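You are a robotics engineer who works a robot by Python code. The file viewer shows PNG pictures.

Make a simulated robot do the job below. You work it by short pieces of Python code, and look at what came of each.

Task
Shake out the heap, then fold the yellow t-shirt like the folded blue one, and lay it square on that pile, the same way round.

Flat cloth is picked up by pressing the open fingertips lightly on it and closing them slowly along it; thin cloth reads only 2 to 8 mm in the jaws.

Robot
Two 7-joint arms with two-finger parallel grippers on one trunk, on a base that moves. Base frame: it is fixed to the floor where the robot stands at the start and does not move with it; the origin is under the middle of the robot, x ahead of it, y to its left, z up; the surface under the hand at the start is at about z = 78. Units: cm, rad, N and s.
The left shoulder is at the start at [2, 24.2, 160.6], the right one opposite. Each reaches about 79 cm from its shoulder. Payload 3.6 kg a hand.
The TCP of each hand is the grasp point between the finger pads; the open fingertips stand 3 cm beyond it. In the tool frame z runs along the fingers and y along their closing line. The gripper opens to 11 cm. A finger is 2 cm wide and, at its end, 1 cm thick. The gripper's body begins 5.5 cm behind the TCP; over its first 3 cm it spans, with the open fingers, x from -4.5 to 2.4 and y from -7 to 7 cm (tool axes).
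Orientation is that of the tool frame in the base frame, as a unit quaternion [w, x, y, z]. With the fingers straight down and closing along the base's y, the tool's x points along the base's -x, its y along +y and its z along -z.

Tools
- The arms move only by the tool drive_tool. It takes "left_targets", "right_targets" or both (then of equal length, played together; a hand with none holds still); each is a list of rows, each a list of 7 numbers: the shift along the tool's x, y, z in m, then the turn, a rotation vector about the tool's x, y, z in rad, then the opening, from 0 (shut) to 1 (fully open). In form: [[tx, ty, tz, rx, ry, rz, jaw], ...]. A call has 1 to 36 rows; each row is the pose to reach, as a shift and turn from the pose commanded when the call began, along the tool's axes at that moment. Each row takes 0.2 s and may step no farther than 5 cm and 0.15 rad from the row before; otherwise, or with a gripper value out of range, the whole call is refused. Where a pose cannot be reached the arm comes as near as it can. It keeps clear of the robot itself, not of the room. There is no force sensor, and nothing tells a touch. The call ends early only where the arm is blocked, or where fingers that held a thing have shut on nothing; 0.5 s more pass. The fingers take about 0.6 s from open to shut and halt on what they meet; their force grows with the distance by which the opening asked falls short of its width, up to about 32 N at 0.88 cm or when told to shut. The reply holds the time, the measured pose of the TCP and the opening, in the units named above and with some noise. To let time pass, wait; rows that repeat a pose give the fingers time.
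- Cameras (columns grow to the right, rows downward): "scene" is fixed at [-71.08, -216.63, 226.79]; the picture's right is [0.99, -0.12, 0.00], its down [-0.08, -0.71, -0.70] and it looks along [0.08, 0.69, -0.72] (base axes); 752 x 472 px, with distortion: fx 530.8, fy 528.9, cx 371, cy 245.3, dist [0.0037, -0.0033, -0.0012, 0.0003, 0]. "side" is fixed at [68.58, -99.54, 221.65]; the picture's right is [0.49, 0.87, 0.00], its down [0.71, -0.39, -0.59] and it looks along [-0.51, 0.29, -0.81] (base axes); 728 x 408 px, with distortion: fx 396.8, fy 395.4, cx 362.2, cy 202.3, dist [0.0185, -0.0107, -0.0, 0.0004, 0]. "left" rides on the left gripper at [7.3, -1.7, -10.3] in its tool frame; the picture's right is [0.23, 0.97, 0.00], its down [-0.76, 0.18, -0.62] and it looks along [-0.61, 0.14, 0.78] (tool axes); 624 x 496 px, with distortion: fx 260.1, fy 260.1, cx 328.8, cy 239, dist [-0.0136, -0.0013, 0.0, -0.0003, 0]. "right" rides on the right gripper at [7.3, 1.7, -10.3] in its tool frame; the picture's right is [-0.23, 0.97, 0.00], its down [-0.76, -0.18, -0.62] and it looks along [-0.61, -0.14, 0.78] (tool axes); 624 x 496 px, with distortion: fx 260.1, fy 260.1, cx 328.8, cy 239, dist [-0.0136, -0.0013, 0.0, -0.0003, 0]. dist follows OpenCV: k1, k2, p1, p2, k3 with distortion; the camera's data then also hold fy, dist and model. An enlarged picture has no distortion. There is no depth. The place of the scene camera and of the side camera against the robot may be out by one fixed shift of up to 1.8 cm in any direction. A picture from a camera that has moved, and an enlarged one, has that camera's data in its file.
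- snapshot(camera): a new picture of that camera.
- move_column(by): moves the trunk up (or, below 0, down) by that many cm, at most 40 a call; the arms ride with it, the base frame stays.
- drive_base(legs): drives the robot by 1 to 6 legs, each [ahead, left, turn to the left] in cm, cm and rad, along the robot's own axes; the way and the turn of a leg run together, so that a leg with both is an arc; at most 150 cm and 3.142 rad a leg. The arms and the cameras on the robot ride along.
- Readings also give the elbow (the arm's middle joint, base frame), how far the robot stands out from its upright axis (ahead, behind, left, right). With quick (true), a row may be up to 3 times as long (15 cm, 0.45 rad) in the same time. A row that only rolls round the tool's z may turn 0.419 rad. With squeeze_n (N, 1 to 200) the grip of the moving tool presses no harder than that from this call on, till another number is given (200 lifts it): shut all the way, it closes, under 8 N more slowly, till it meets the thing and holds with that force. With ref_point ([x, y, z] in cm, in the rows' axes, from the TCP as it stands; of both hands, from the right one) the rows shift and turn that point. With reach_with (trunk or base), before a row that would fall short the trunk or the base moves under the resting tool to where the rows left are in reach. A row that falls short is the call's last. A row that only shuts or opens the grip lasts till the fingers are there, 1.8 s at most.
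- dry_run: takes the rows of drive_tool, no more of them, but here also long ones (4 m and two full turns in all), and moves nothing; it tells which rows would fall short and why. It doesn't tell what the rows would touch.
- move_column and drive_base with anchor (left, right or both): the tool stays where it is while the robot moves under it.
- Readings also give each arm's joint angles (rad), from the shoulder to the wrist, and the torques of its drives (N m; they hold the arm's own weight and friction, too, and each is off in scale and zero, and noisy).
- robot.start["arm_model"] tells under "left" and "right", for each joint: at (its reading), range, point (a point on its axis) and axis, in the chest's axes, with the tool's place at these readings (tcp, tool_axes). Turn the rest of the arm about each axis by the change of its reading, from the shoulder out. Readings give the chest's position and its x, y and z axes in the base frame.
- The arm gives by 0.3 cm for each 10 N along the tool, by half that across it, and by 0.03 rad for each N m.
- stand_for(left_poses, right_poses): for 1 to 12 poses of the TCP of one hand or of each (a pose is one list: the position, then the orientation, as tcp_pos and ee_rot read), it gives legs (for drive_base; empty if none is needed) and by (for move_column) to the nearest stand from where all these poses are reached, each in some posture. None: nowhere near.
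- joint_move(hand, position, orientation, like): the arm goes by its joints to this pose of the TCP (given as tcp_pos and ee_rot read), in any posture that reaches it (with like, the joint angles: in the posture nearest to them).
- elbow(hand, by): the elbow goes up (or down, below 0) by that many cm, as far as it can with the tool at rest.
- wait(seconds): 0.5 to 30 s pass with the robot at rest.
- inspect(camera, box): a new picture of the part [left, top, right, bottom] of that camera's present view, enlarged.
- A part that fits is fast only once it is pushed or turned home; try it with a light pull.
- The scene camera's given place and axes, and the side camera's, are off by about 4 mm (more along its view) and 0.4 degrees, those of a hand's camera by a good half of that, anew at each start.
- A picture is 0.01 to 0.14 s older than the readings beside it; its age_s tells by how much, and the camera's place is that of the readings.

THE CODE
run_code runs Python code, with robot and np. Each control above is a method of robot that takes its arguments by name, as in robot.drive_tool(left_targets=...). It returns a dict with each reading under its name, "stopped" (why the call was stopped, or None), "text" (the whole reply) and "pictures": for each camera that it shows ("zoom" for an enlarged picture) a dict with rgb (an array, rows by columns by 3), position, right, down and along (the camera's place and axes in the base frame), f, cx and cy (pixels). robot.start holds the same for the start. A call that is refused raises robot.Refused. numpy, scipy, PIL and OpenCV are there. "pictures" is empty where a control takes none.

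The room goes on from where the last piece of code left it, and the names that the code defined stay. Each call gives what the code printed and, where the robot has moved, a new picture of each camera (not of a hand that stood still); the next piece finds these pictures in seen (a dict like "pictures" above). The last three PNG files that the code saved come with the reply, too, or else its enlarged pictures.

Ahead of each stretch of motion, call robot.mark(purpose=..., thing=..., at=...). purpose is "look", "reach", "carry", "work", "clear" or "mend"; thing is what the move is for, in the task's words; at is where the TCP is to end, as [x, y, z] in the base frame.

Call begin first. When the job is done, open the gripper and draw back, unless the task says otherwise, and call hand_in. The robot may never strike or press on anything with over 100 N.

Request:
begin()

```text
The code runs in /workdir/runs/start0.
clock: 0.0
left_tcp_pos: [37.96, 16.93, 112.41]
left_ee_rot: [0.004, -0.002, 1.0, 0.0]
left_opening: 10.99
left_joint angles: [0.14, -0.073, -0.15, 1.567, 0.672, -2.11, 0.878]
left_joint torques: [8.69, -1.49, 0.33, 5.32, -0.08, 0.07, -0.04]
left_elbow: [9.2, 21.52, 130.19]
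right_tcp_pos: [33.73, -8.15, 111.6]
right_ee_rot: [-0.001, 0.003, 1.0, 0.004]
right_opening: 10.99
right_joint angles: [0.096, -0.068, -0.442, 1.581, 0.702, -2.094, 1.164]
right_joint torques: [5.57, -6.67, -0.38, 5.79, -0.15, -0.09, 0.14]
right_elbow: [7.59, -20.8, 129.91]
trunk travel left (down, up): [-71.9, 4.4]
robot x, y, heading: [-0.14, 0.15, -0.003]
stands out: [44.0, 27.0, 30.0, 30.0]
chest position: [0.06, 0.0, 160.55]
chest axes: [[1.0, 0.0, -0.0009], [0.0, 1.0, 0.0], [0.0009, 0.0, 1.0]]
at 0 s; pictures: scene, right, left, side
```

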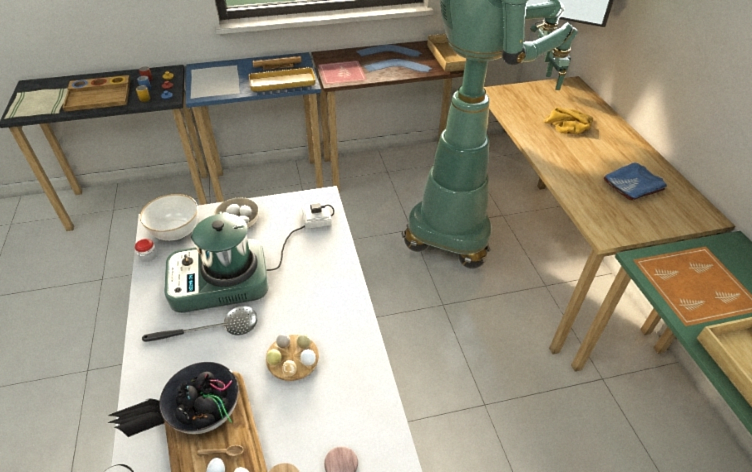

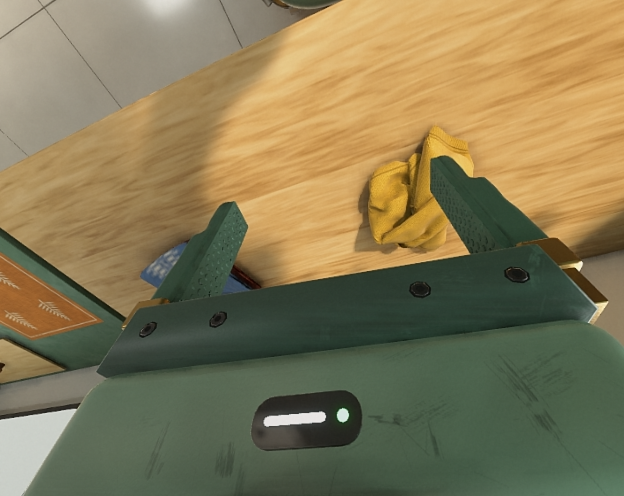

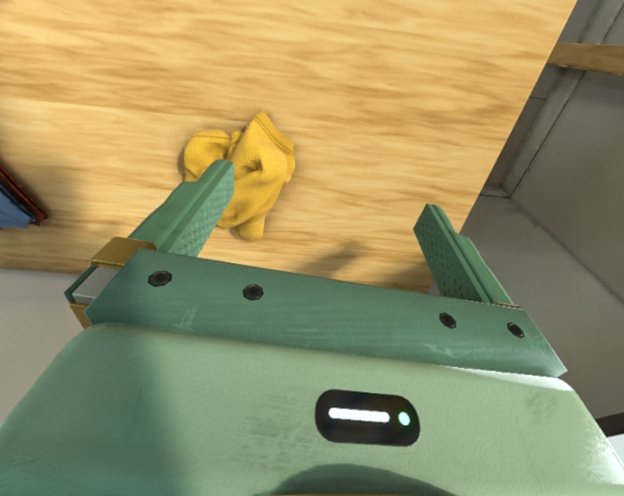

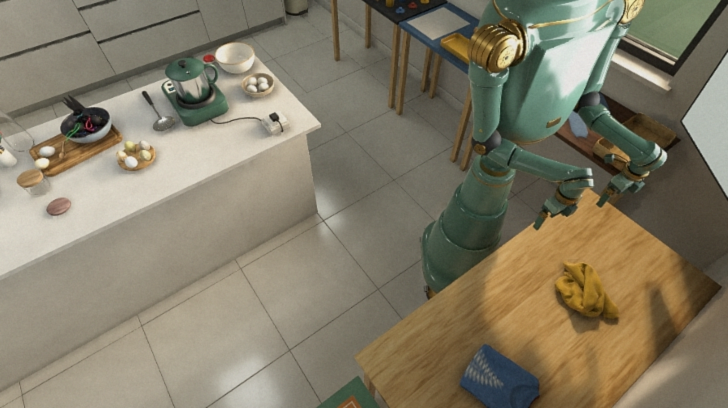

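```python
from PIL import Image
import cv2
print(robot.start.keys())
print(robot.start['arm_model'])
def sv(p,name):
    Image.fromarray(p['rgb']).save(name)
r=robot.inspect(camera='side',box=[440,325,560,408]); sv(r['pictures']['zoom'],'a.png'); print({k:v for k,v in r['pictures']['zoom'].items() if k!='rgb'}, r['pictures']['zoom']['rgb'].shape)
r=robot.inspect(camera='scene',box=[585,145,685,215]); sv(r['pictures']['zoom'],'b.png')
r=robot.inspect(camera='side',box=[530,245,640,335]); sv(r['pictures']['zoom'],'c.png')
```

```text
dict_keys(['stopped', 'text', 'clock', 'left_tcp_pos', 'left_ee_rot', 'left_opening', 'left_joint angles', 'left_joint torques', 'left_elbow', 'right_tcp_pos', 'right_ee_rot', 'right_opening', 'right_joint angles', 'right_joint torques', 'right_elbow', 'trunk travel left (down, up)', 'robot x, y, heading', 'stands out', 'chest position', 'chest axes', 'pictures', 'arm_model'])
{'left': {'at': [0.13928, -0.07295, -0.1508, 1.568, 0.67108, -2.11063, 0.87877], 'range': [[-1.15192, 2.96706], [-0.40143, 2.56563], [-2.56563, 2.56563], [0.03491, 2.51327], [-2.86234, 2.86234], [-2.86234, 2.86234], [-3.00197, 3.00197]], 'point': [[1.96, 17.36, 0.03], [1.96, 24.17, 0.03], [3.26, 23.49, -9.22], [9.13, 21.46, -30.36], [18.54, 19.87, -31.9], [37.69, 16.93, -29.04], [37.75, 16.93, -34.54]], 'axis': [[0.0, -1.0, 0.0], [0.9903, 0.0, 0.139], [-0.1387, 0.0728, 0.9877], [-0.1587, -0.986, 0.0504], [-0.9779, 0.1499, -0.1456], [-0.67, -0.5547, 0.4934], [-0.0105, 0.0005, 0.9999]], 'slides': [False, False, False, False, False, False, False], 'tcp': [37.89, 16.92, -48.04], 'tool_axes': [[-0.9999, -0.0035, -0.0105], [-0.0035, 1.0, -0.0005], [0.0105, -0.0005, -0.9999]]}, 'right': {'at': [0.09687, -0.06859, -0.44104, 1.58109, 0.7011, -2.09387, 1.16344], 'range': [[-1.15192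, 2.96706], [-0.40143, 2.56563], [-2.56563, 2.56563], [0.03491, 2.51327], [-2.86234, 2.86234], [-2.86234, 2.86234], [-3.00197, 3.00197]], 'point': [[1.96, -17.37, 0.03], [1.96, -24.17, 0.03], [2.86, -23.53, -9.27], [7.59, -20.79, -30.61], [16.16, -16.66, -32.33], [33.71, -8.33, -29.84], [33.7, -8.29, -35.34]], 'axis': [[0.0, -1.0, 0.0], [-0.9953, 0.0, -0.0969], [0.0967, 0.0686, -0.9929], [0.431, -0.9021, -0.0204], [0.8961, 0.4252, 0.1271], [0.7926, -0.3435, -0.5038], [-0.0009, 0.0085, -1.0]], 'slides': [False, False, False, False, False, False, False], 'tcp': [33.69, -8.17, -48.84], 'tool_axes': [[-1.0, 0.0058, 0.001], [0.0058, 0.9999, 0.0085], [-0.0009, 0.0085, -1.0]]}}
{'position': array([ 68.58, -99.54, 221.65]), 'right': array([0.4867, 0.8736, 0.    ]), 'down': array([ 0.7061, -0.3934, -0.5888]), 'along': array([-0.5143,  0.2866, -0.8083]), 'f': 1955.5, 'cx': -311.4, 'cy': -603.8, 'age_s': 0.049} (409, 728, 3)
at 0 s; pictures: a.png, b.png, c.png
```

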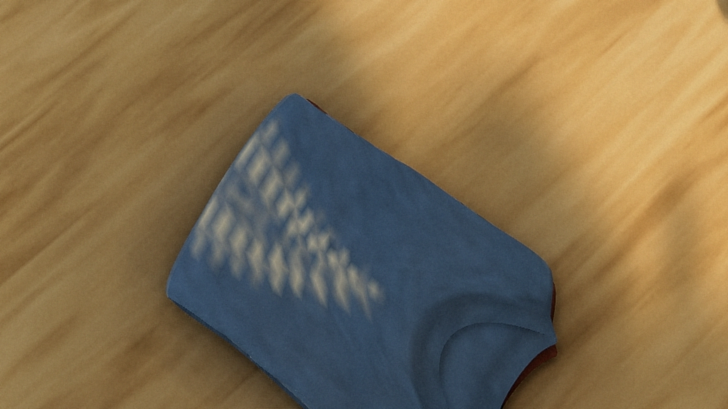

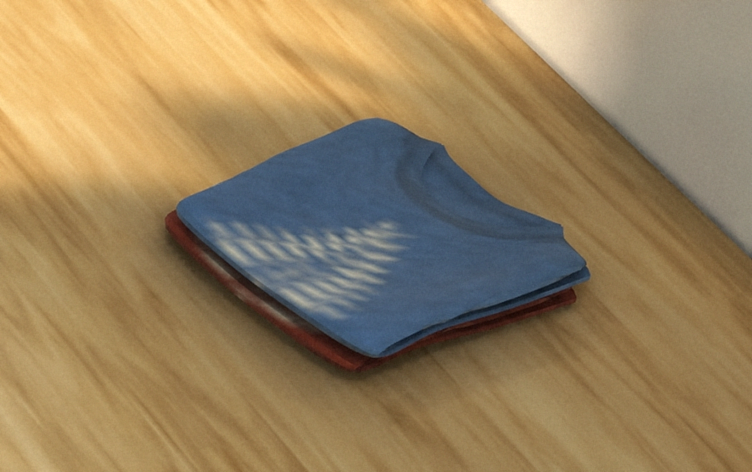

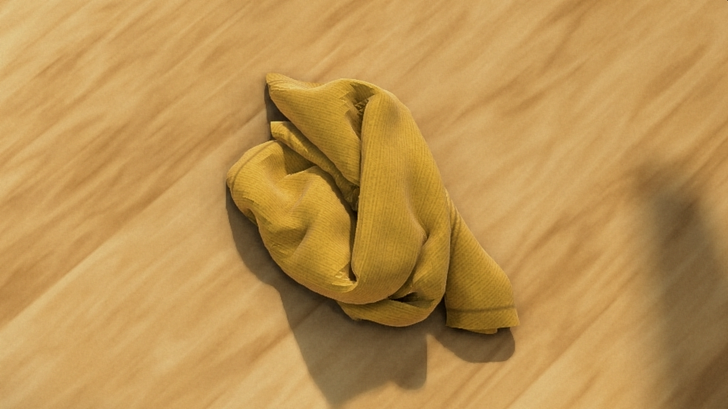

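```python
from scipy.spatial.transform import Rotation as Rot
def proj(p,P):
    P=np.asarray(P,float); d=P-np.array(p['position'])
    x=d@np.array(p['right']); y=d@np.array(p['down']); z=d@np.array(p['along'])
    z=np.where(z<1e-3,1e-3,z)
    x=x/z;y=y/z
    if p.get('dist') is not None:
        k1,k2,p1,p2,k3=p['dist']; r2=x*x+y*y
        r2c=np.minimum(r2,4)
        s=1+k1*r2c+k2*r2c**2+k3*r2c**3
        x,y=x*s+2*p1*x*y+p2*(r2+2*x*x), y*s+p1*(r2+2*y*y)+2*p2*x*y
    return np.stack([p['f']*x+p['cx'],p.get('fy',p['f'])*y+p['cy']],-1)
def ray(p,u,v):
    x=(u-p['cx'])/p['f'];y=(v-p['cy'])/p.get('fy',p['f'])
    if p.get('dist') is not None:
        x,y=cv2.undistortPoints(np.array([[[x,y]]],float),np.eye(3),np.array(p['dist'],float))[0,0]
    d=x*np.array(p['right'])+y*np.array(p['down'])+np.array(p['along'])
    return np.array(p['position'],float),d/np.linalg.norm(d)
def onz(p,u,v,z=78):
    o,d=ray(p,u,v); return o+d*(z-o[2])/d[2]
def tri(*obs):
    A=np.zeros((3,3));b=np.zeros(3);R=[]
    for p,u,v in obs:
        o,d=ray(p,u,v);M=np.eye(3)-np.outer(d,d);A+=M;b+=M@o;R.append((M,o))
    X=np.linalg.solve(A,b)
    return X.round(2),[round(float(np.linalg.norm(M@(X-o))),2) for M,o in R]
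def ortho(p,xr,yr,z=78,s=10,grid=5,name=None,gain=1.0):
    # picture: up = +x, left = +y
    W=int((yr[1]-yr[0])*s);H=int((xr[1]-xr[0])*s)
    Y,X=np.meshgrid(yr[1]-np.arange(W)/s, xr[1]-np.arange(H)/s)
    uv=proj(p,np.stack([X,Y,np.full_like(X,z)],-1)).astype(np.float32)
    im=cv2.remap(p['rgb'],uv[...,0],uv[...,1],cv2.INTER_CUBIC)
    im=np.clip(im.astype(float)*gain,0,255).astype(np.uint8)
    if grid:
        ov=im.copy()
        for x in np.arange(np.ceil(xr[0]/grid)*grid,xr[1],grid):
            v=int(round((xr[1]-x)*s)); cv2.line(ov,(0,v),(W,v),(255,255,255),1)
        for y in np.arange(np.ceil(yr[0]/grid)*grid,yr[1],grid):
            u=int(round((yr[1]-y)*s)); cv2.line(ov,(u,0),(u,H),(255,255,255),1)
        im=cv2.addWeighted(ov,0.25,im,0.75,0)
        for x in np.arange(np.ceil(xr[0]/grid)*grid,xr[1],grid):
            v=int(round((xr[1]-x)*s)); cv2.putText(im,'%g'%x,(2,v+4),0,0.4,(0,0,0),1)
        for y in np.arange(np.ceil(yr[0]/grid)*grid,yr[1],grid):
            u=int(round((yr[1]-y)*s)); cv2.putText(im,'%g'%y,(u-10,12),0,0.4,(0,0,0),1)
    if name: Image.fromarray(im).save(name)
    return im
def zoom(cam,box,name=None):
    p=robot.inspect(camera=cam,box=[int(round(b)) for b in box])['pictures']['zoom']
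    if name: sv(p,name)
    return p
S=robot.start['pictures']
print({k:v for k,v in S['side'].items() if k!='rgb'})
ortho(S['side'],(10,100),(-100,70),s=6,grid=10,name='a.png',gain=1.3)
ortho(S['scene'],(10,100),(-100,70),s=6,grid=10,name='b.png')
pb=zoom('scene',[590,150,680,210]); 
ps=zoom('side',[445,335,555,408])
a=ortho(pb,(35,75),(-70,-30),z=81,s=15)
b=ortho(ps,(35,75),(-70,-30),z=81,s=15,gain=1.4)
Image.fromarray(np.hstack([a,b])).save('c.png')
```

```text
{'position': array([ 68.58, -99.54, 221.65]), 'right': array([0.4867, 0.8736, 0.    ]), 'down': array([ 0.7061, -0.3934, -0.5888]), 'along': array([-0.5143,  0.2866, -0.8083]), 'f': 396.8, 'cx': 362.2, 'cy': 202.3, 'fy': 395.4, 'dist': array([ 0.0185, -0.0107, -0.    ,  0.0004,  0.    ]), 'model': 'radial', 'age_s': 0.049}
at 0 s; pictures: a.png, b.png, c.png
```

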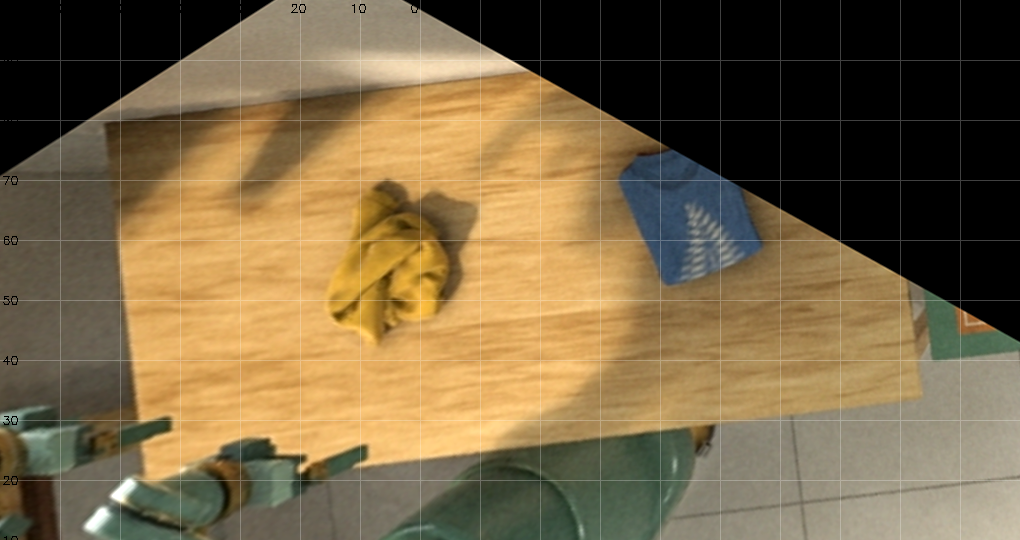

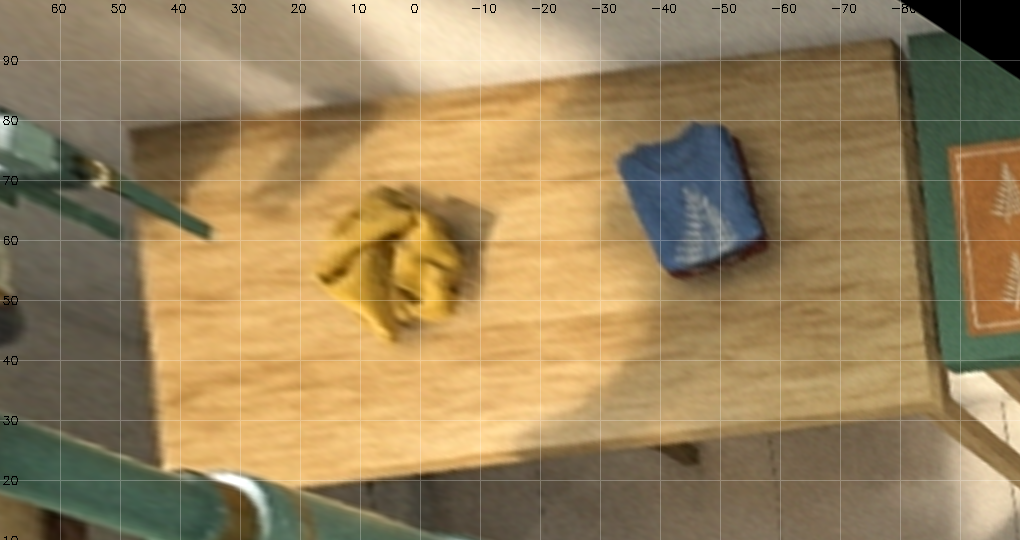

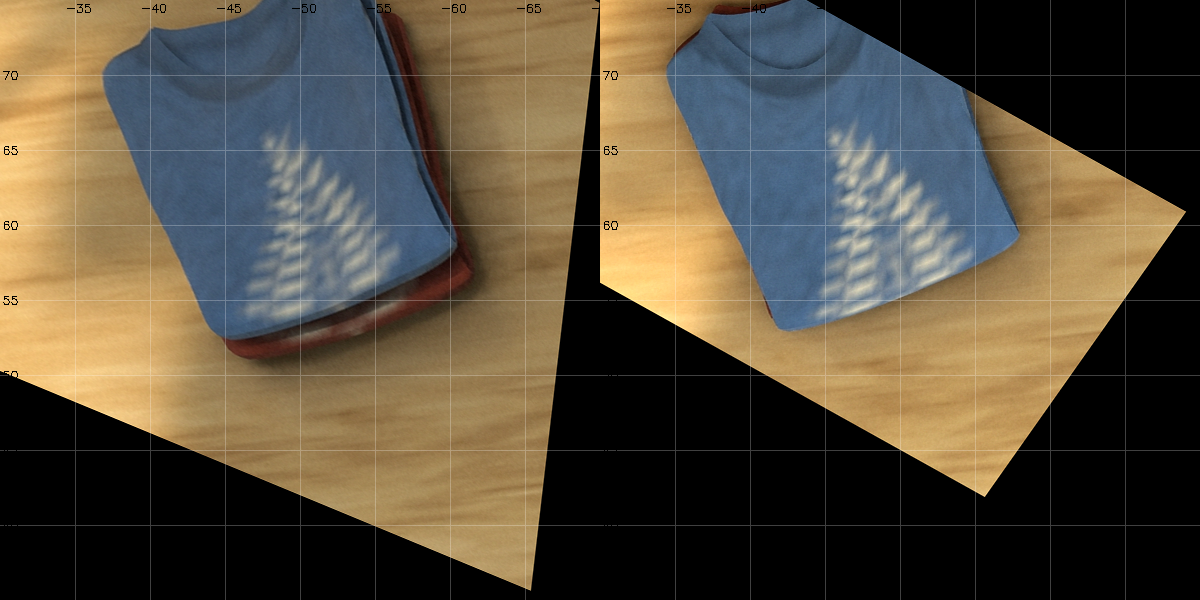

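```python
h1=zoom('scene',[540,100,602,142],'a.png')
h2=zoom('left',[165,100,315,250],'b.png')
h3=zoom('right',[345,115,495,265],'c.png')
```

```text
at 0 s; pictures: a.png, b.png, c.png
```

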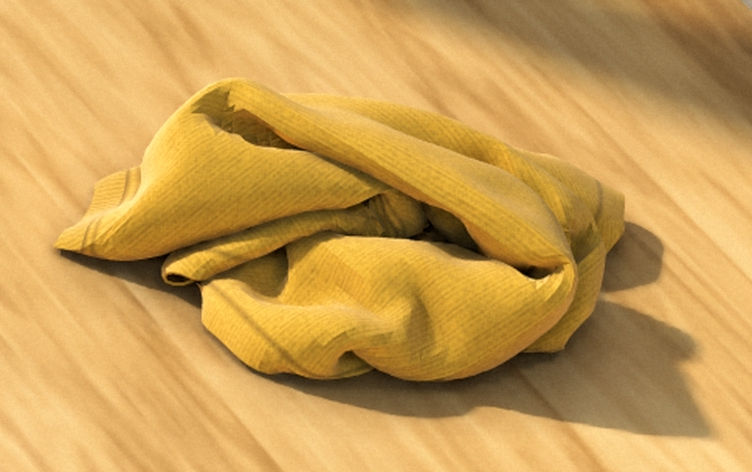

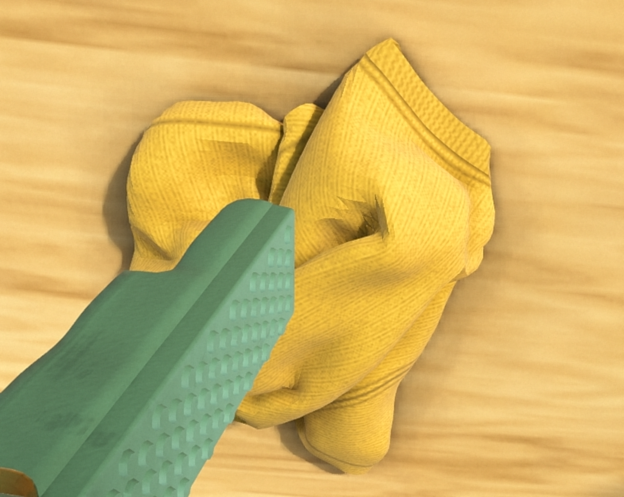

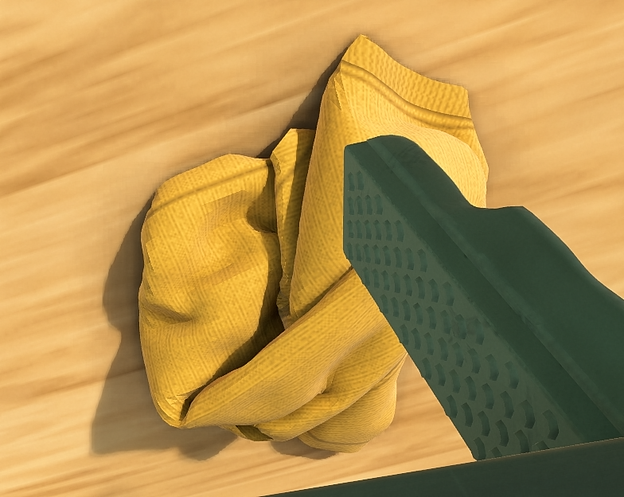

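```python
h4=zoom('side',[545,255,630,328],'a.png')
print(tri((h2,391,39),(h3,362,35)), tri((h2,490,143),(h3,467,88)))
print(tri((h2,391,39),(h3,362,35),(h1,55,245)))
print(onz(h1,55,245,79),onz(h2,391,39,79),onz(h3,362,35,79))
# fingers
for cam in ['side','scene']:
    for h in ['left','right']:
        t=np.array(robot.start[h+'_tcp_pos'])
        print(cam,h,proj(S[cam],[t+[0,5.5,-3],t+[0,-5.5,-3]]).round(1))
f1=zoom('side',[525,165,665,245],'b.png')
f2=zoom('scene',[520,40,600,95],'c.png')
```

```text
(array([42.01,  7.51, 78.9 ]), [0.57, 0.57]) (array([45.83, 12.72, 78.76]), [0.52, 0.52])
(array([42.9 ,  7.48, 76.58]), [0.57, 1.06, 0.56])
[41.34491338  3.283019   79.        ] [42.5684665   7.41662588 79.        ] [41.37225675  7.49713104 79.        ]
side left [[621.1 192.4]
 [599.  204.6]]
side right [[559.  213.4]
 [534.9 226.5]]
scene left [[536.7  46.9]
 [544.4  57.3]]
scene right [[545.6  73.9]
 [554.2  86. ]]
at 0 s; pictures: a.png, b.png, c.png
```

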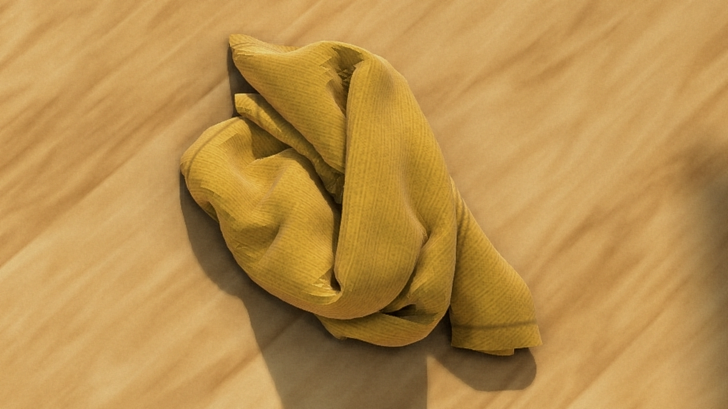

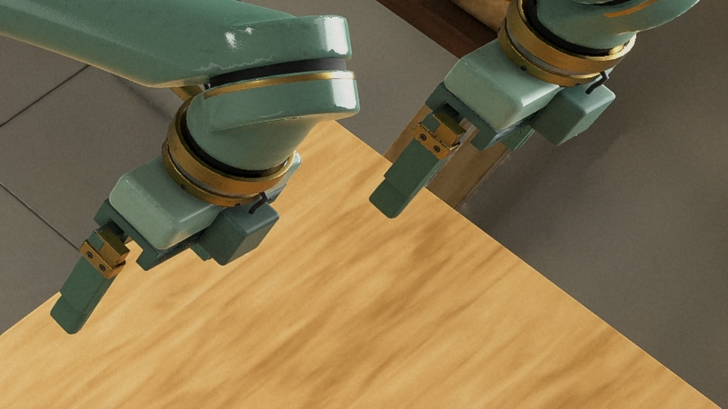

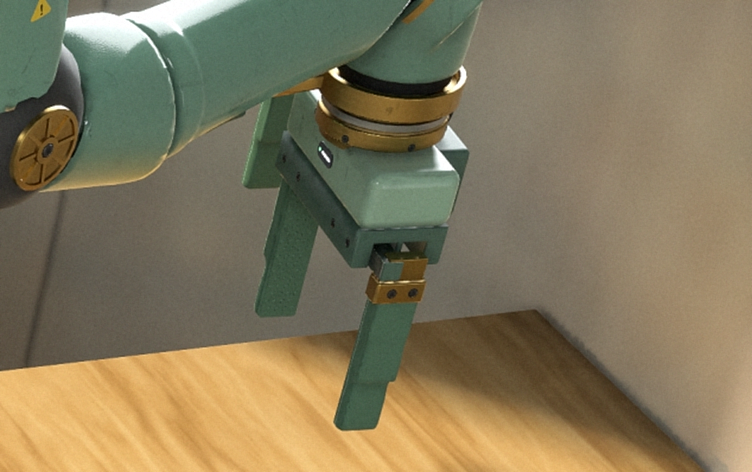

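```python
tR=np.array(robot.start['right_tcp_pos']);tL=np.array(robot.start['left_tcp_pos'])
def resid(p,u,v,X):
    o,d=ray(p,u,v); e=X-o; return (e-d*(e@d)).round(2)
print('side', resid(f1,62,326,tR+[0,-6.4,-3]), resid(f1,380,210,tL+[0,-6.4,-3]))
print('scene', resid(f2,355,429,tR+[0,-6.4,-3]), resid(f2,276,316,tR+[0,5.5,-3]), resid(f2,263,188,tL+[0,-5.5,-3]))
print(tri((f1,62,326),(f2,355,429)), tR+[0,-6.4,-3])
A=np.array([42.0,7.5,78.9])
print(resid(h1,55,245,A),resid(h4,231,37,A))
print(tri((h1,55,245),(h4,231,37)))
c1=zoom('side',[340,330,400,380],'a.png')
c2=zoom('scene',[570,225,650,275],'b.png')
c3=zoom('side',[668,265,728,310],'c.png')
```

```text
side [-0.73 -0.28  0.01] [-0.3  -0.09 -0.01]
scene [-1.03  1.1   0.94] [-1.12  1.11  0.98] [-1.08  1.41  1.69]
(array([ 34.73, -14.49, 107.75]), [0.79, 0.79]) [ 33.73 -14.55 108.6 ]
[-0.72  1.52  1.71] [-0.48  0.3   0.31]
(array([42.73,  7.39, 77.1 ]), [0.86, 0.86])
at 0 s; pictures: a.png, b.png, c.png
```

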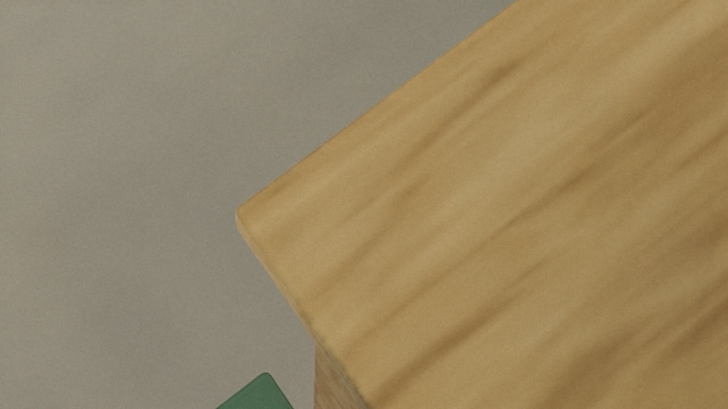

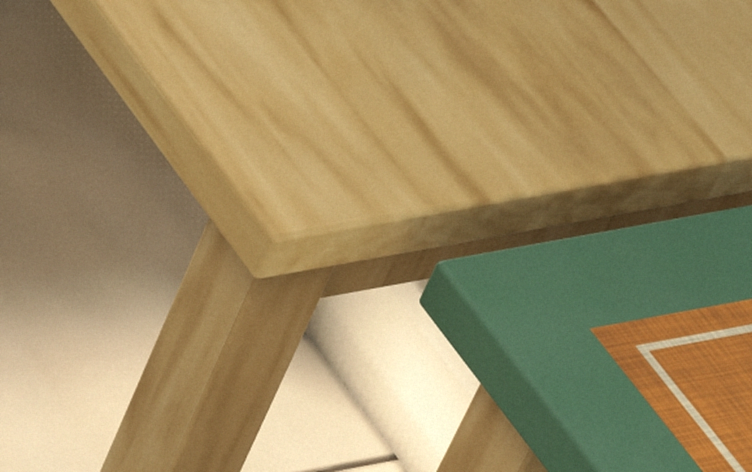

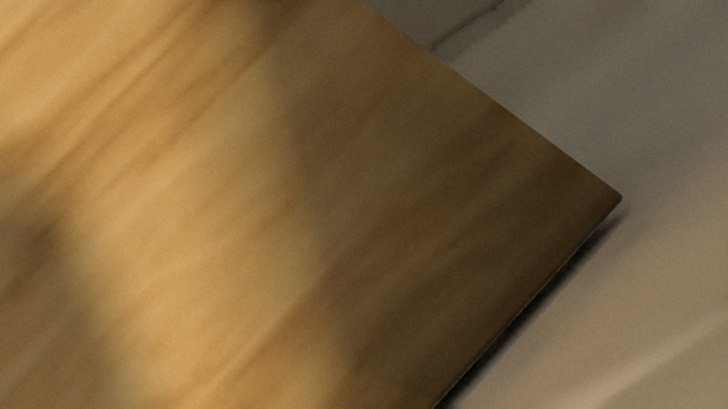

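```python
OFF={'scene':np.array([-1.05,1.25,1.3]),'side':np.array([-0.5,0,0.1])}
def fix(p,cam):
    q=dict(p)
    if cam in OFF and not p.get('fixed'):
        q['position']=np.array(p['position'])+OFF[cam]; q['fixed']=True
    return q
def zoom(cam,box,name=None):
    p=robot.inspect(camera=cam,box=[int(round(b)) for b in box])['pictures']['zoom']
    if name: sv(p,name)
    return fix(p,cam)
def snap(cam):
    r=robot.snapshot(camera=cam)['pictures']
    return fix(r[cam],cam)
def zoomw(cam,P,r=15,name=None,p=None):
    p=p or snap(cam)
    P=np.array(P,float)
    uv=proj(p,[P+r*np.array(p['right']),P-r*np.array(p['right']),P+0.62*r*np.array(p['down']),P-0.62*r*np.array(p['down'])])
    H,W=p['rgb'].shape[:2]
    b=[max(0,uv[:,0].min()),max(0,uv[:,1].min()),min(W,uv[:,0].max()),min(H,uv[:,1].max())]
    return zoom(cam,b,name)
print('corner near right',tri((fix(c1,'side'),238,211),(fix(c2,'scene'),272,240)))
print('corner far left',tri((fix(c3,'side'),622,197),(fix(f2,'scene'),537,309)))
print('corner near left',onz(fix(f1,'side'),290,90,78))
pb=zoom('scene',[590,150,680,210],'a.png'); ps=zoom('side',[445,335,555,408],'b.png')
```

```text
corner near right (array([ 33.22, -83.07,  77.93]), [0.2, 0.2])
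corner far left (array([79.41, 52.76, 77.64]), [0.29, 0.29])
corner near left [15.8050166  45.00753317 78.        ]
at 0 s; pictures: a.png, b.png
```

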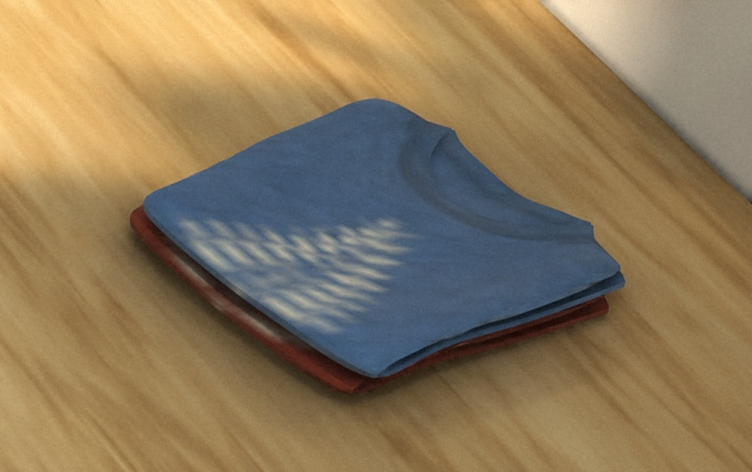

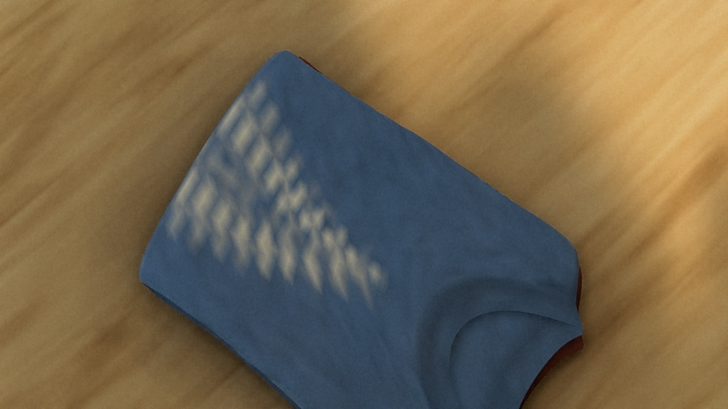

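```python
print(tri((pb,454,130),(ps,582,333)),tri((pb,398,222),(ps,378,272)),tri((pb,188,226),(ps,258,90)))
a=ortho(pb,(48,82),(-64,-30),z=80.6,s=18)
b=ortho(ps,(48,82),(-64,-30),z=80.6,s=18,gain=1.4)
Image.fromarray(np.hstack([a,b])).save('c.png')
z1=zoom('scene',[625,175,672,203],'a.png')
z2=zoom('left',[0,150,80,240],'b.png')
```

```text
(array([ 73.64, -37.17,  80.79]), [0.02, 0.02]) (array([ 65.47, -45.86,  81.79]), [0.2, 0.2]) (array([ 53.71, -45.11,  81.75]), [0.09, 0.09])
at 0 s; pictures: c.png, a.png, b.png
```

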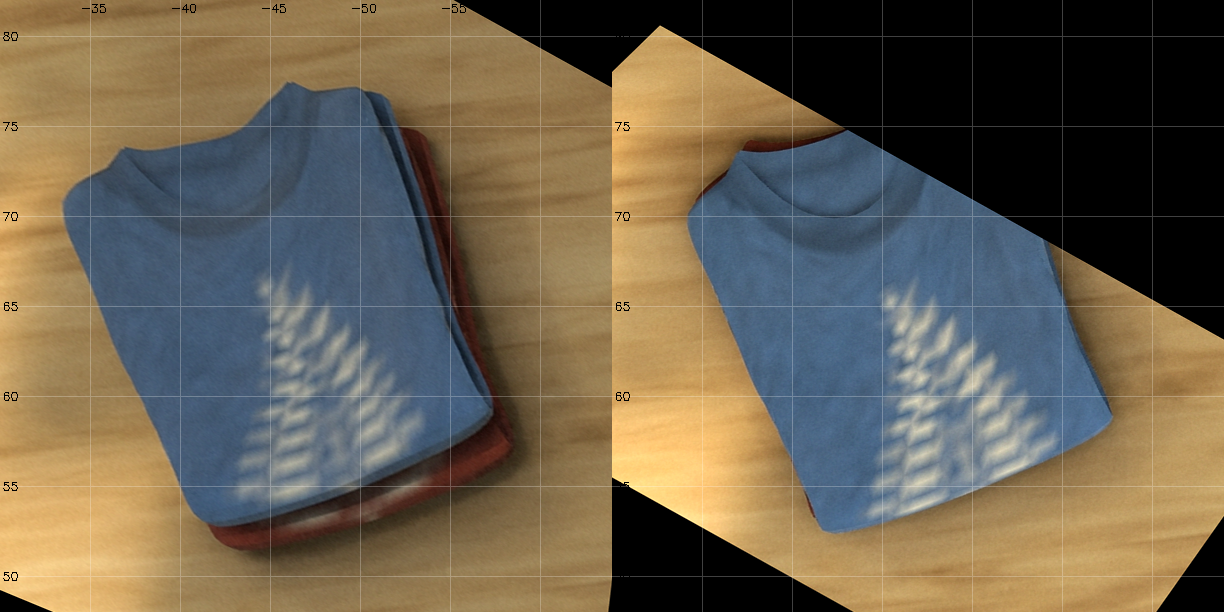

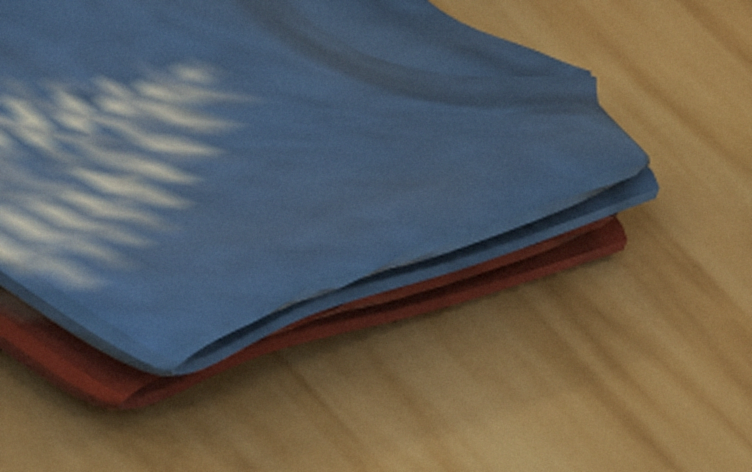

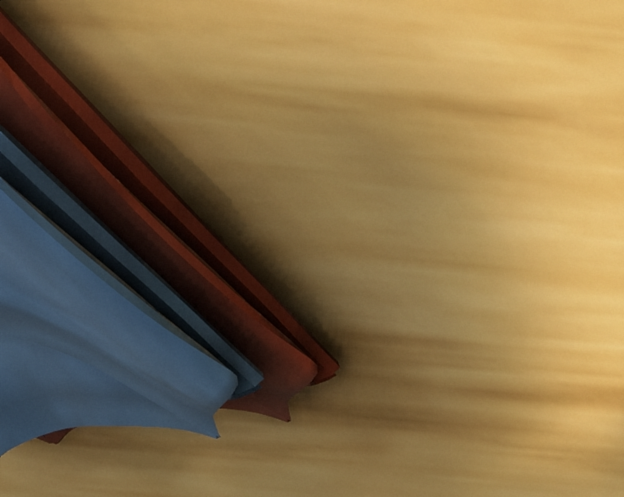

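```python
g1=zoom('scene',[380,0,640,280],'a.png')
g2=zoom('side',[400,0,728,300],'b.png')
a=ortho(h2,(38,72),(-10,22),z=79.5,s=16)
b=ortho(fix(h4,'side'),(38,72),(-10,22),z=79.5,s=16,gain=1.3)
Image.fromarray(np.hstack([a,b])).save('c.png')
for z in range(20,170,10): print(z,proj(g1,[0,0,z]).round(), proj(g1,[10,0,z]).round())
```

```text
20 [280. 373.] [308. 371.]
30 [283. 351.] [312. 349.]
40 [286. 328.] [316. 326.]
50 [290. 304.] [321. 301.]
60 [294. 278.] [325. 276.]
70 [298. 251.] [330. 249.]
80 [302. 223.] [335. 221.]
90 [307. 193.] [341. 191.]
100 [311. 162.] [346. 160.]
110 [316. 128.] [353. 126.]
120 [322.  93.] [359.  91.]
130 [327.  55.] [366.  53.]
140 [333.  15.] [373.  13.]
150 [340. -28.] [381. -30.]
160 [347. -74.] [389. -76.]
at 0 s; pictures: a.png, b.png, c.png
```

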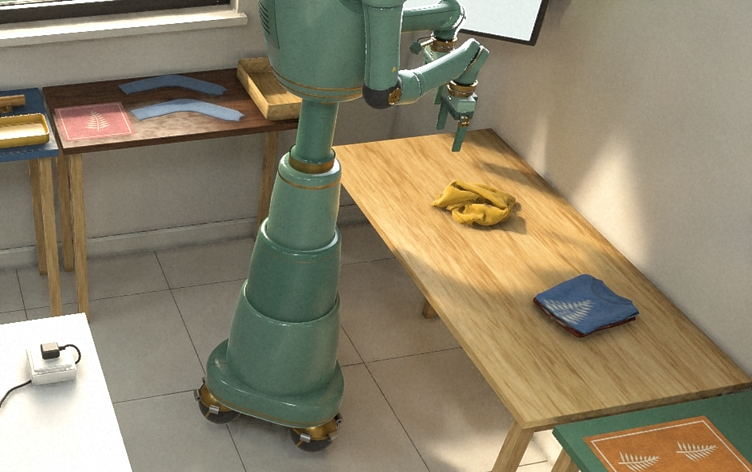

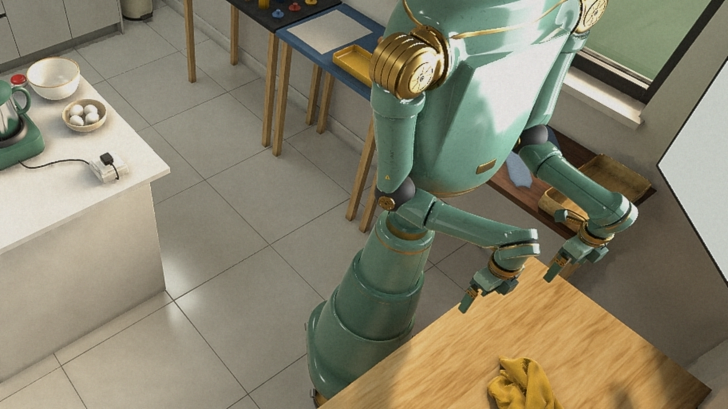

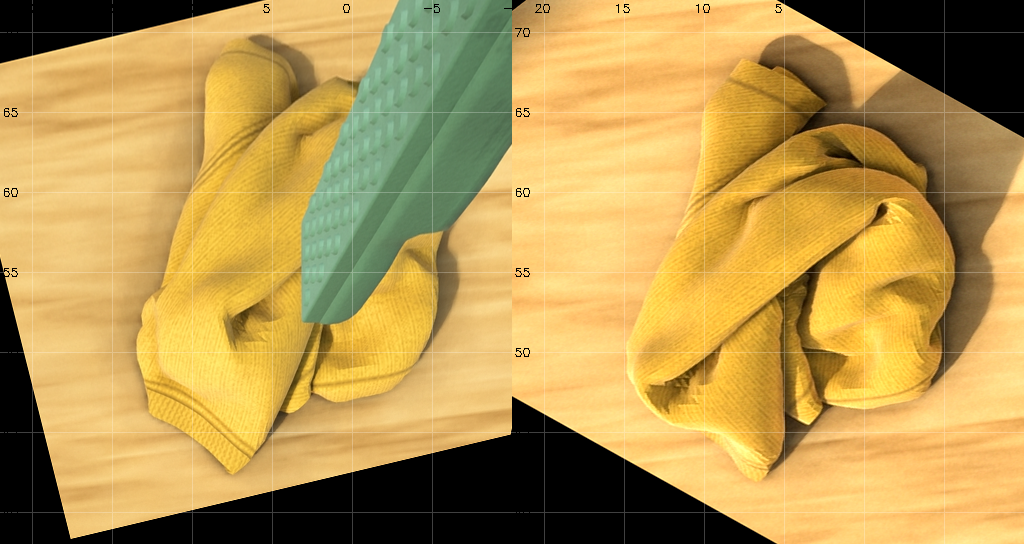

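```python
from scipy.optimize import least_squares
from scipy.spatial.transform import Slerp
from scipy.interpolate import PchipInterpolator
AM=robot.start['arm_model']
def fk(h,q):
    m=AM[h]; R=np.eye(3); t=np.zeros(3); pts=[]
    for i in range(7):
        a=np.array(m['axis'][i]);a=a/np.linalg.norm(a);p=np.array(m['point'][i])
        pts.append(R@p+t)
        Ri=Rot.from_rotvec(a*(q[i]-m['at'][i])).as_matrix()
        t=R@(p-Ri@p)+t; R=R@Ri
    return R@np.array(m['tcp'])+t, R@np.array(m['tool_axes']).T, pts
def ik(h,P,R,base,q0=None):
    # base=(x,y,heading,chest z)
    Rb=Rot.from_euler('z',base[2]).as_matrix()
    p=Rb.T@(np.array(P)-[base[0],base[1],base[3]]); Rr=Rb.T@R
    m=AM[h]; rg=np.array(m['range']); q0=np.array(m['at']) if q0 is None else np.array(q0)
    def f(q):
        a,b,_=fk(h,q); return np.r_[a-p,30*Rot.from_matrix(Rr.T@b).as_rotvec(),0.05*(q-q0)]
    s=least_squares(f,np.clip(q0,rg[:,0]+.04,rg[:,1]-.04),bounds=(rg[:,0]+.03,rg[:,1]-.03))
    return s.x.round(2), round(float(np.linalg.norm(s.fun[:6])),2)
R0=np.diag([-1.,1,-1])
def ori(yaw=0,pitch=0,roll=0,spin=0):
    # degrees. spin: about the fingers (seen from above, ccw); pitch>0: fingers point ahead; roll>0: fingers point left; yaw: about base z, last
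    return (Rot.from_euler('z',yaw,degrees=True)*Rot.from_euler('x',roll,degrees=True)*Rot.from_euler('y',-pitch,degrees=True)*Rot.from_euler('z',spin,degrees=True)).as_matrix()@R0
def q2R(q): return Rot.from_quat([q[1],q[2],q[3],q[0]]).as_matrix()
def R2q(R):
    q=Rot.from_matrix(R).as_quat(); return [q[3],q[0],q[1],q[2]]
ST={'r':robot.start}; CMD={}
def sync(r,hands=('left','right'),keepjaw=True):
    for h in hands:
        j=CMD[h][2] if (h in CMD and keepjaw) else r[h+'_opening']/11
        CMD[h]=[np.array(r[h+'_tcp_pos'],float),q2R(r[h+'_ee_rot']),min(1,j)]
sync(robot.start)
def rep(r):
    ST['r']=r
    print('t',r['clock'],'stopped',r['stopped'])
    for h in ('left','right'):
        print(' ',h,r[h+'_tcp_pos'],'z-axis',q2R(r[h+'_ee_rot'])[:,2].round(2),'open',r[h+'_opening'],'q',np.round(r[h+'_joint angles'],2).tolist(),'elb',r[h+'_elbow'])
    print('  base',r['robot x, y, heading'],'chest',r['chest position'])
def path(h,wps):
    # wps: (n rows, pos, R, jaw); None keeps. Smooth through the points.
    P,R,J=CMD[h]; T=[0];Ps=[P];Rs=[R];Js=[J]
    for n,p,r,j in wps:
        T.append(T[-1]+n);Ps.append(Ps[-1] if p is None else np.array(p,float));Rs.append(Rs[-1] if r is None else r);Js.append(Js[-1] if j is None else j)
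    t=np.arange(1,T[-1]+1)
    pp=PchipInterpolator(T,np.array(Ps))(t) if len(T)>2 else np.array(Ps[0])+np.outer(t/T[-1],Ps[1]-Ps[0])
    rr=Slerp(T,Rot.from_matrix(np.array(Rs)))(t).as_matrix()
    jj=np.interp(t,T,Js)
    return [[pp[i],rr[i],float(jj[i])] for i in range(len(t))]
def torows(h,poses):
    P,R,_=CMD[h]
    return [list(map(float,np.r_[R.T@(p-P)/100,Rot.from_matrix(R.T@r).as_rotvec(),j])) for p,r,j in poses]
def steps(h,poses):
    ps=[CMD[h]]+poses
    return round(max(np.linalg.norm(a[0]-b[0]) for a,b in zip(ps,ps[1:])),2), round(max(Rot.from_matrix(a[1].T@b[1]).magnitude() for a,b in zip(ps,ps[1:])),3)
def play(left=None,right=None,dry=False,**kw):
    d={h:v for h,v in (('left',left),('right',right)) if v}
    n=max(len(v) for v in d.values())
    for h in d: d[h]=d[h]+[d[h][-1]]*(n-len(d[h]))
    if dry:
        print({h:steps(h,d[h]) for h in d},n)
        r=robot.dry_run(**{h+'_targets':torows(h,d[h]) for h in d}); print(r['text']); return r
    r=robot.drive_tool(**{h+'_targets':torows(h,d[h]) for h in d},**kw)
    for h in d:
        CMD[h]=list(d[h][-1])
        e=np.linalg.norm(np.array(r[h+'_tcp_pos'])-CMD[h][0])
        if r['stopped'] or e>1.5:
            print('!!',h,'off by',round(e,2)); print(r['text'][:600]); sync(r,(h,))
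    rep(r); return r
def go(left=None,right=None,**kw):
    return play(path('left',left) if left else None,path('right',right) if right else None,**kw)
for base in [(6,0,.117,128),(9,-6,.117,128),(9,-6,.117,124),(9,-6,.117,132)]:
    print(base)
    for pit in (0,15,25,35):
        R=ori(-15,pit); print('  sleeve',pit,ik('left',np.array([63,8.5,78])-3*R[:,2],R,base))
print(robot.dry_run(left_targets=[[0,0,0.01,0,0,0,1]])['text'])
```

```text
(6, 0, 0.117, 128)
  sleeve 0 (array([ 1.  , -0.3 , -0.48,  0.19,  0.65, -1.34,  0.41]), 5.16)
  sleeve 15 (array([ 0.96, -0.3 , -0.35,  0.19,  0.41, -1.06,  0.31]), 1.04)
  sleeve 25 (array([ 0.72, -0.21, -0.46,  0.62,  0.41, -1.07,  0.37]), 0.0)
  sleeve 35 (array([ 0.57, -0.13, -0.51,  0.84,  0.35, -0.93,  0.37]), 0.0)
(9, -6, 0.117, 128)
  sleeve 0 (array([ 0.99, -0.23, -0.3 ,  0.19,  0.53, -1.38,  0.32]), 1.83)
  sleeve 15 (array([ 0.67, -0.12, -0.36,  0.78,  0.54, -1.41,  0.36]), 0.0)
  sleeve 25 (array([ 0.52, -0.05, -0.4 ,  1.01,  0.51, -1.27,  0.34]), 0.0)
  sleeve 35 (array([ 0.42,  0.01, -0.44,  1.13,  0.45, -1.06,  0.3 ]), 0.0)
(9, -6, 0.117, 124)
  sleeve 0 (array([ 1.05, -0.24, -0.26,  0.19,  0.55, -1.49,  0.36]), 0.35)
  sleeve 15 (array([ 0.64, -0.12, -0.33,  0.97,  0.6 , -1.61,  0.44]), 0.0)
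  sleeve 25 (array([ 0.51, -0.05, -0.37,  1.17,  0.56, -1.45,  0.4 ]), 0.0)
  sleeve 35 (array([ 0.4 ,  0.01, -0.41,  1.29,  0.5 , -1.23,  0.35]), 0.0)
(9, -6, 0.117, 132)
  sleeve 0 (array([ 0.93, -0.22, -0.34,  0.19,  0.52, -1.28,  0.29]), 3.51)
  sleeve 15 (array([ 0.77, -0.16, -0.39,  0.44,  0.49, -1.12,  0.24]), 0.0)
  sleeve 25 (array([ 0.57, -0.07, -0.43,  0.79,  0.47, -1.06,  0.26]), 0.0)
  sleeve 35 (array([ 0.45, -0.01, -0.47,  0.93,  0.42, -0.86,  0.24]), 0.0)
every row is in reach
at 0 s; pictures: scene, side
```

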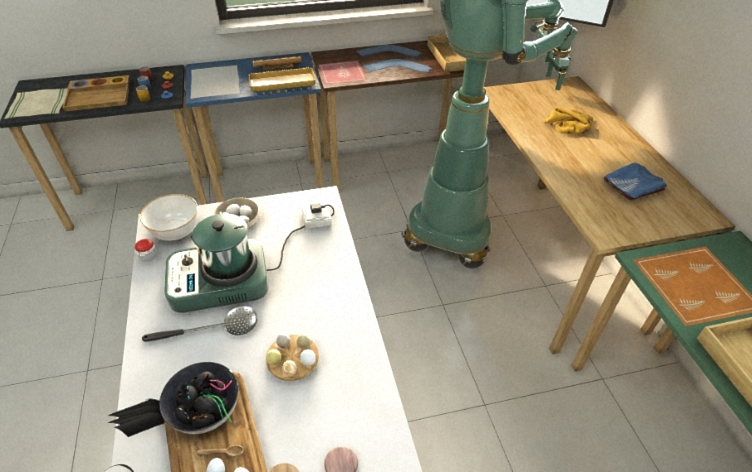

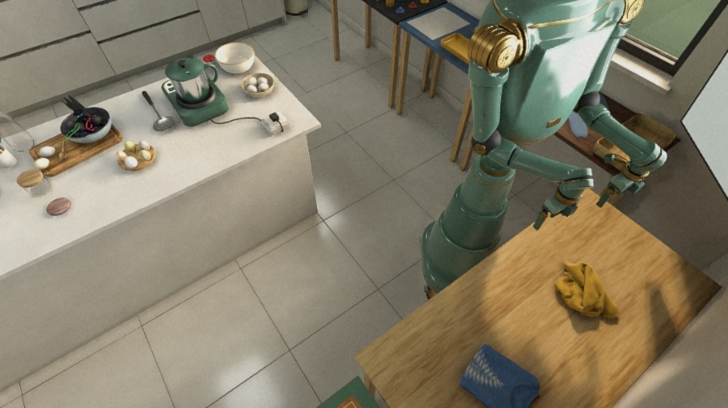

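```python
robot.mark(purpose='reach',thing='yellow t-shirt (heap), by its sleeve',at=[62.5,8.5,81])
r=robot.move_column(by=-14); rep(r)
r=robot.move_column(by=-20,anchor='both'); rep(r)
r=robot.drive_base(legs=[[8.3,-4.5,0.117]]); rep(r); sync(r)
print(r['stands out'])
```

```text
t 2.2 stopped None
  left [37.95, 16.86, 98.46] z-axis [ 0.01 -0.   -1.  ] open 10.99 q [0.14, -0.08, -0.15, 1.58, 0.67, -2.12, 0.88] elb [9.18, 21.38, 116.12]
  right [33.72, -8.16, 97.68] z-axis [-0.    0.01 -1.  ] open 10.99 q [0.1, -0.07, -0.44, 1.59, 0.7, -2.1, 1.17] elb [7.6, -20.81, 115.91]
  base [-0.14, 0.15, -0.003] chest [0.37, -0.01, 146.58]
t 2.8 stopped None
  left [37.96, 16.89, 98.45] z-axis [ 0.01  0.   -1.  ] open 10.99 q [0.14, -0.08, -0.15, 1.59, 0.68, -2.13, 0.88] elb [9.19, 21.3, 115.81]
  right [33.72, -8.16, 97.64] z-axis [-0.    0.01 -1.  ] open 10.99 q [0.09, -0.07, -0.44, 1.6, 0.7, -2.11, 1.17] elb [7.59, -20.7, 115.6]
  base [-0.14, 0.15, -0.003] chest [0.41, 0.01, 146.27]
t 6.0 stopped None
  left [44.42, 17.18, 98.38] z-axis [ 0.01  0.   -1.  ] open 10.99 q [0.15, -0.01, -0.22, 1.6, 0.77, -2.14, 0.97] elb [15.41, 20.2, 115.62]
  right [43.16, -8.24, 97.59] z-axis [-0.    0.01 -1.  ] open 10.99 q [0.13, -0.0, -0.52, 1.61, 0.8, -2.12, 1.26] elb [19.9, -25.6, 115.39]
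  base [8.41, -4.19, 0.111] chest [9.16, -4.02, 146.08]
[44.0, 33.0, 30.0, 30.0]
at 6 s; pictures: scene, right, left, side
```

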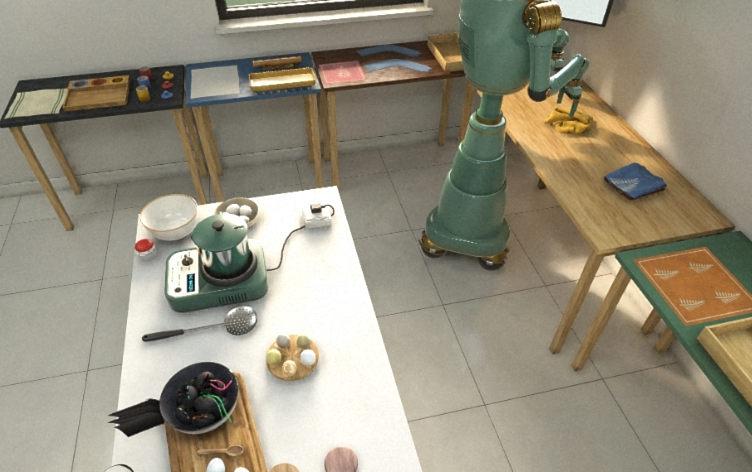

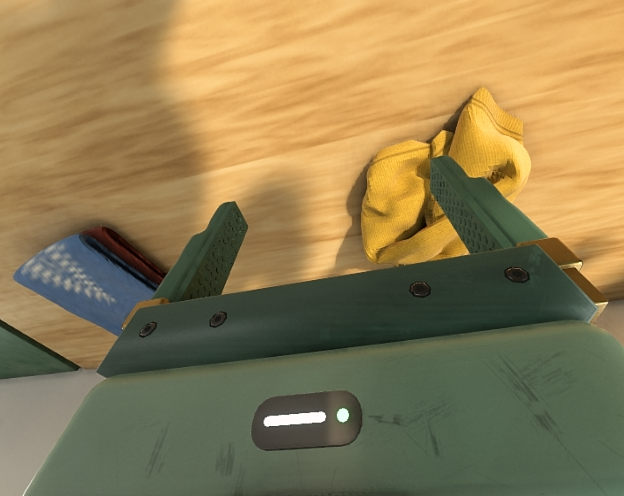

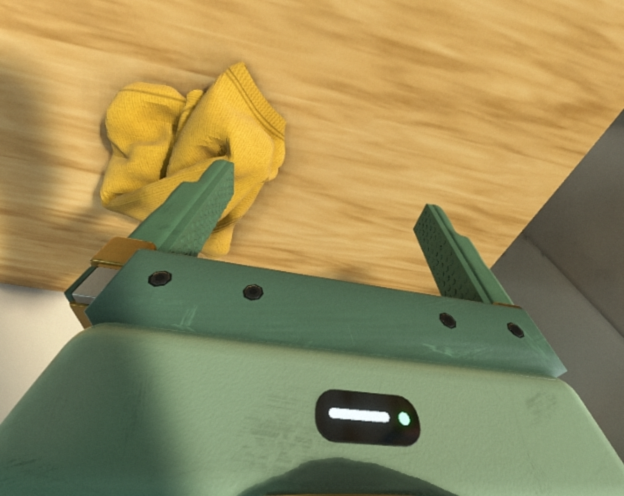

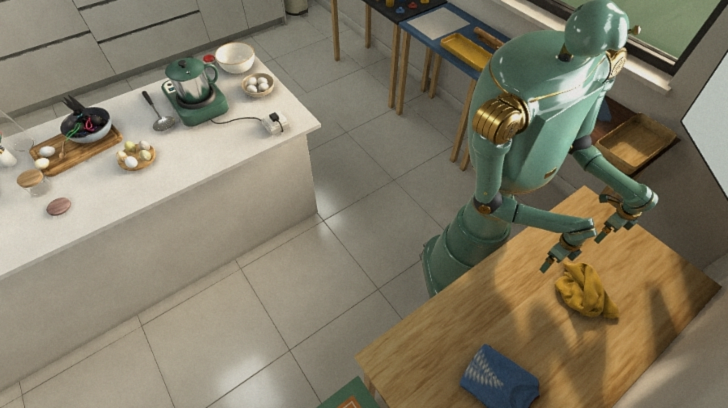

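```python
Rg=ori(-12,20)
L=path('left',[(9,[59.5,9.8,110],Rg,0.5)])
Rr=path('right',[(9,[42,-24,112],ori(7,15),1)])
r=play(L,Rr,dry=True)
if 'every row' in r['text']:
    play(L,Rr)
    r=robot.move_column(by=-19); rep(r); sync(r); print(r['chest axes'],r['stands out'])
    pl=snap('left'); z=zoom('left',[200,100,440,290],'a.png')
    zoomw('side',[60,8,81],14,'b.png')
```

```text
{'left': (np.float64(2.27), 0.052), 'right': (np.float64(2.38), 0.03)} 9
every row is in reach
t 8.4 stopped None
  left [59.42, 9.83, 110.03] z-axis [ 0.33 -0.07 -0.94] open 5.51 q [0.53, -0.07, -0.38, 1.42, 0.73, -1.93, 0.71] elb [26.2, 19.0, 120.51]
  right [41.91, -23.94, 112.01] z-axis [ 0.26  0.03 -0.97] open 10.99 q [-0.1, 0.16, -0.1, 2.37, 1.18, -2.58, 1.25] elb [13.69, -32.61, 115.1]
  base [8.38, -4.18, 0.111] chest [9.01, -3.97, 146.05]
t 11.2 stopped None
  left [59.4, 9.81, 91.12] z-axis [ 0.33 -0.07 -0.94] open 5.51 q [0.52, -0.07, -0.39, 1.56, 0.75, -2.01, 0.76] elb [26.7, 19.2, 100.0]
  right [41.87, -23.96, 93.11] z-axis [ 0.26  0.03 -0.97] open 10.99 q [-0.11, 0.18, -0.1, 2.45, 1.17, -2.59, 1.27] elb [13.81, -32.92, 96.19]
  base [8.38, -4.18, 0.111] chest [11.59, -3.7, 127.07]
[[0.9898, 0.116, -0.0827], [-0.1164, 0.9932, 0.0001], [0.0821, 0.0095, 0.9966]] [55.0, 33.0, 30.0, 35.0]
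at 11 s; pictures: scene, right, left, side, a.png, b.png
```

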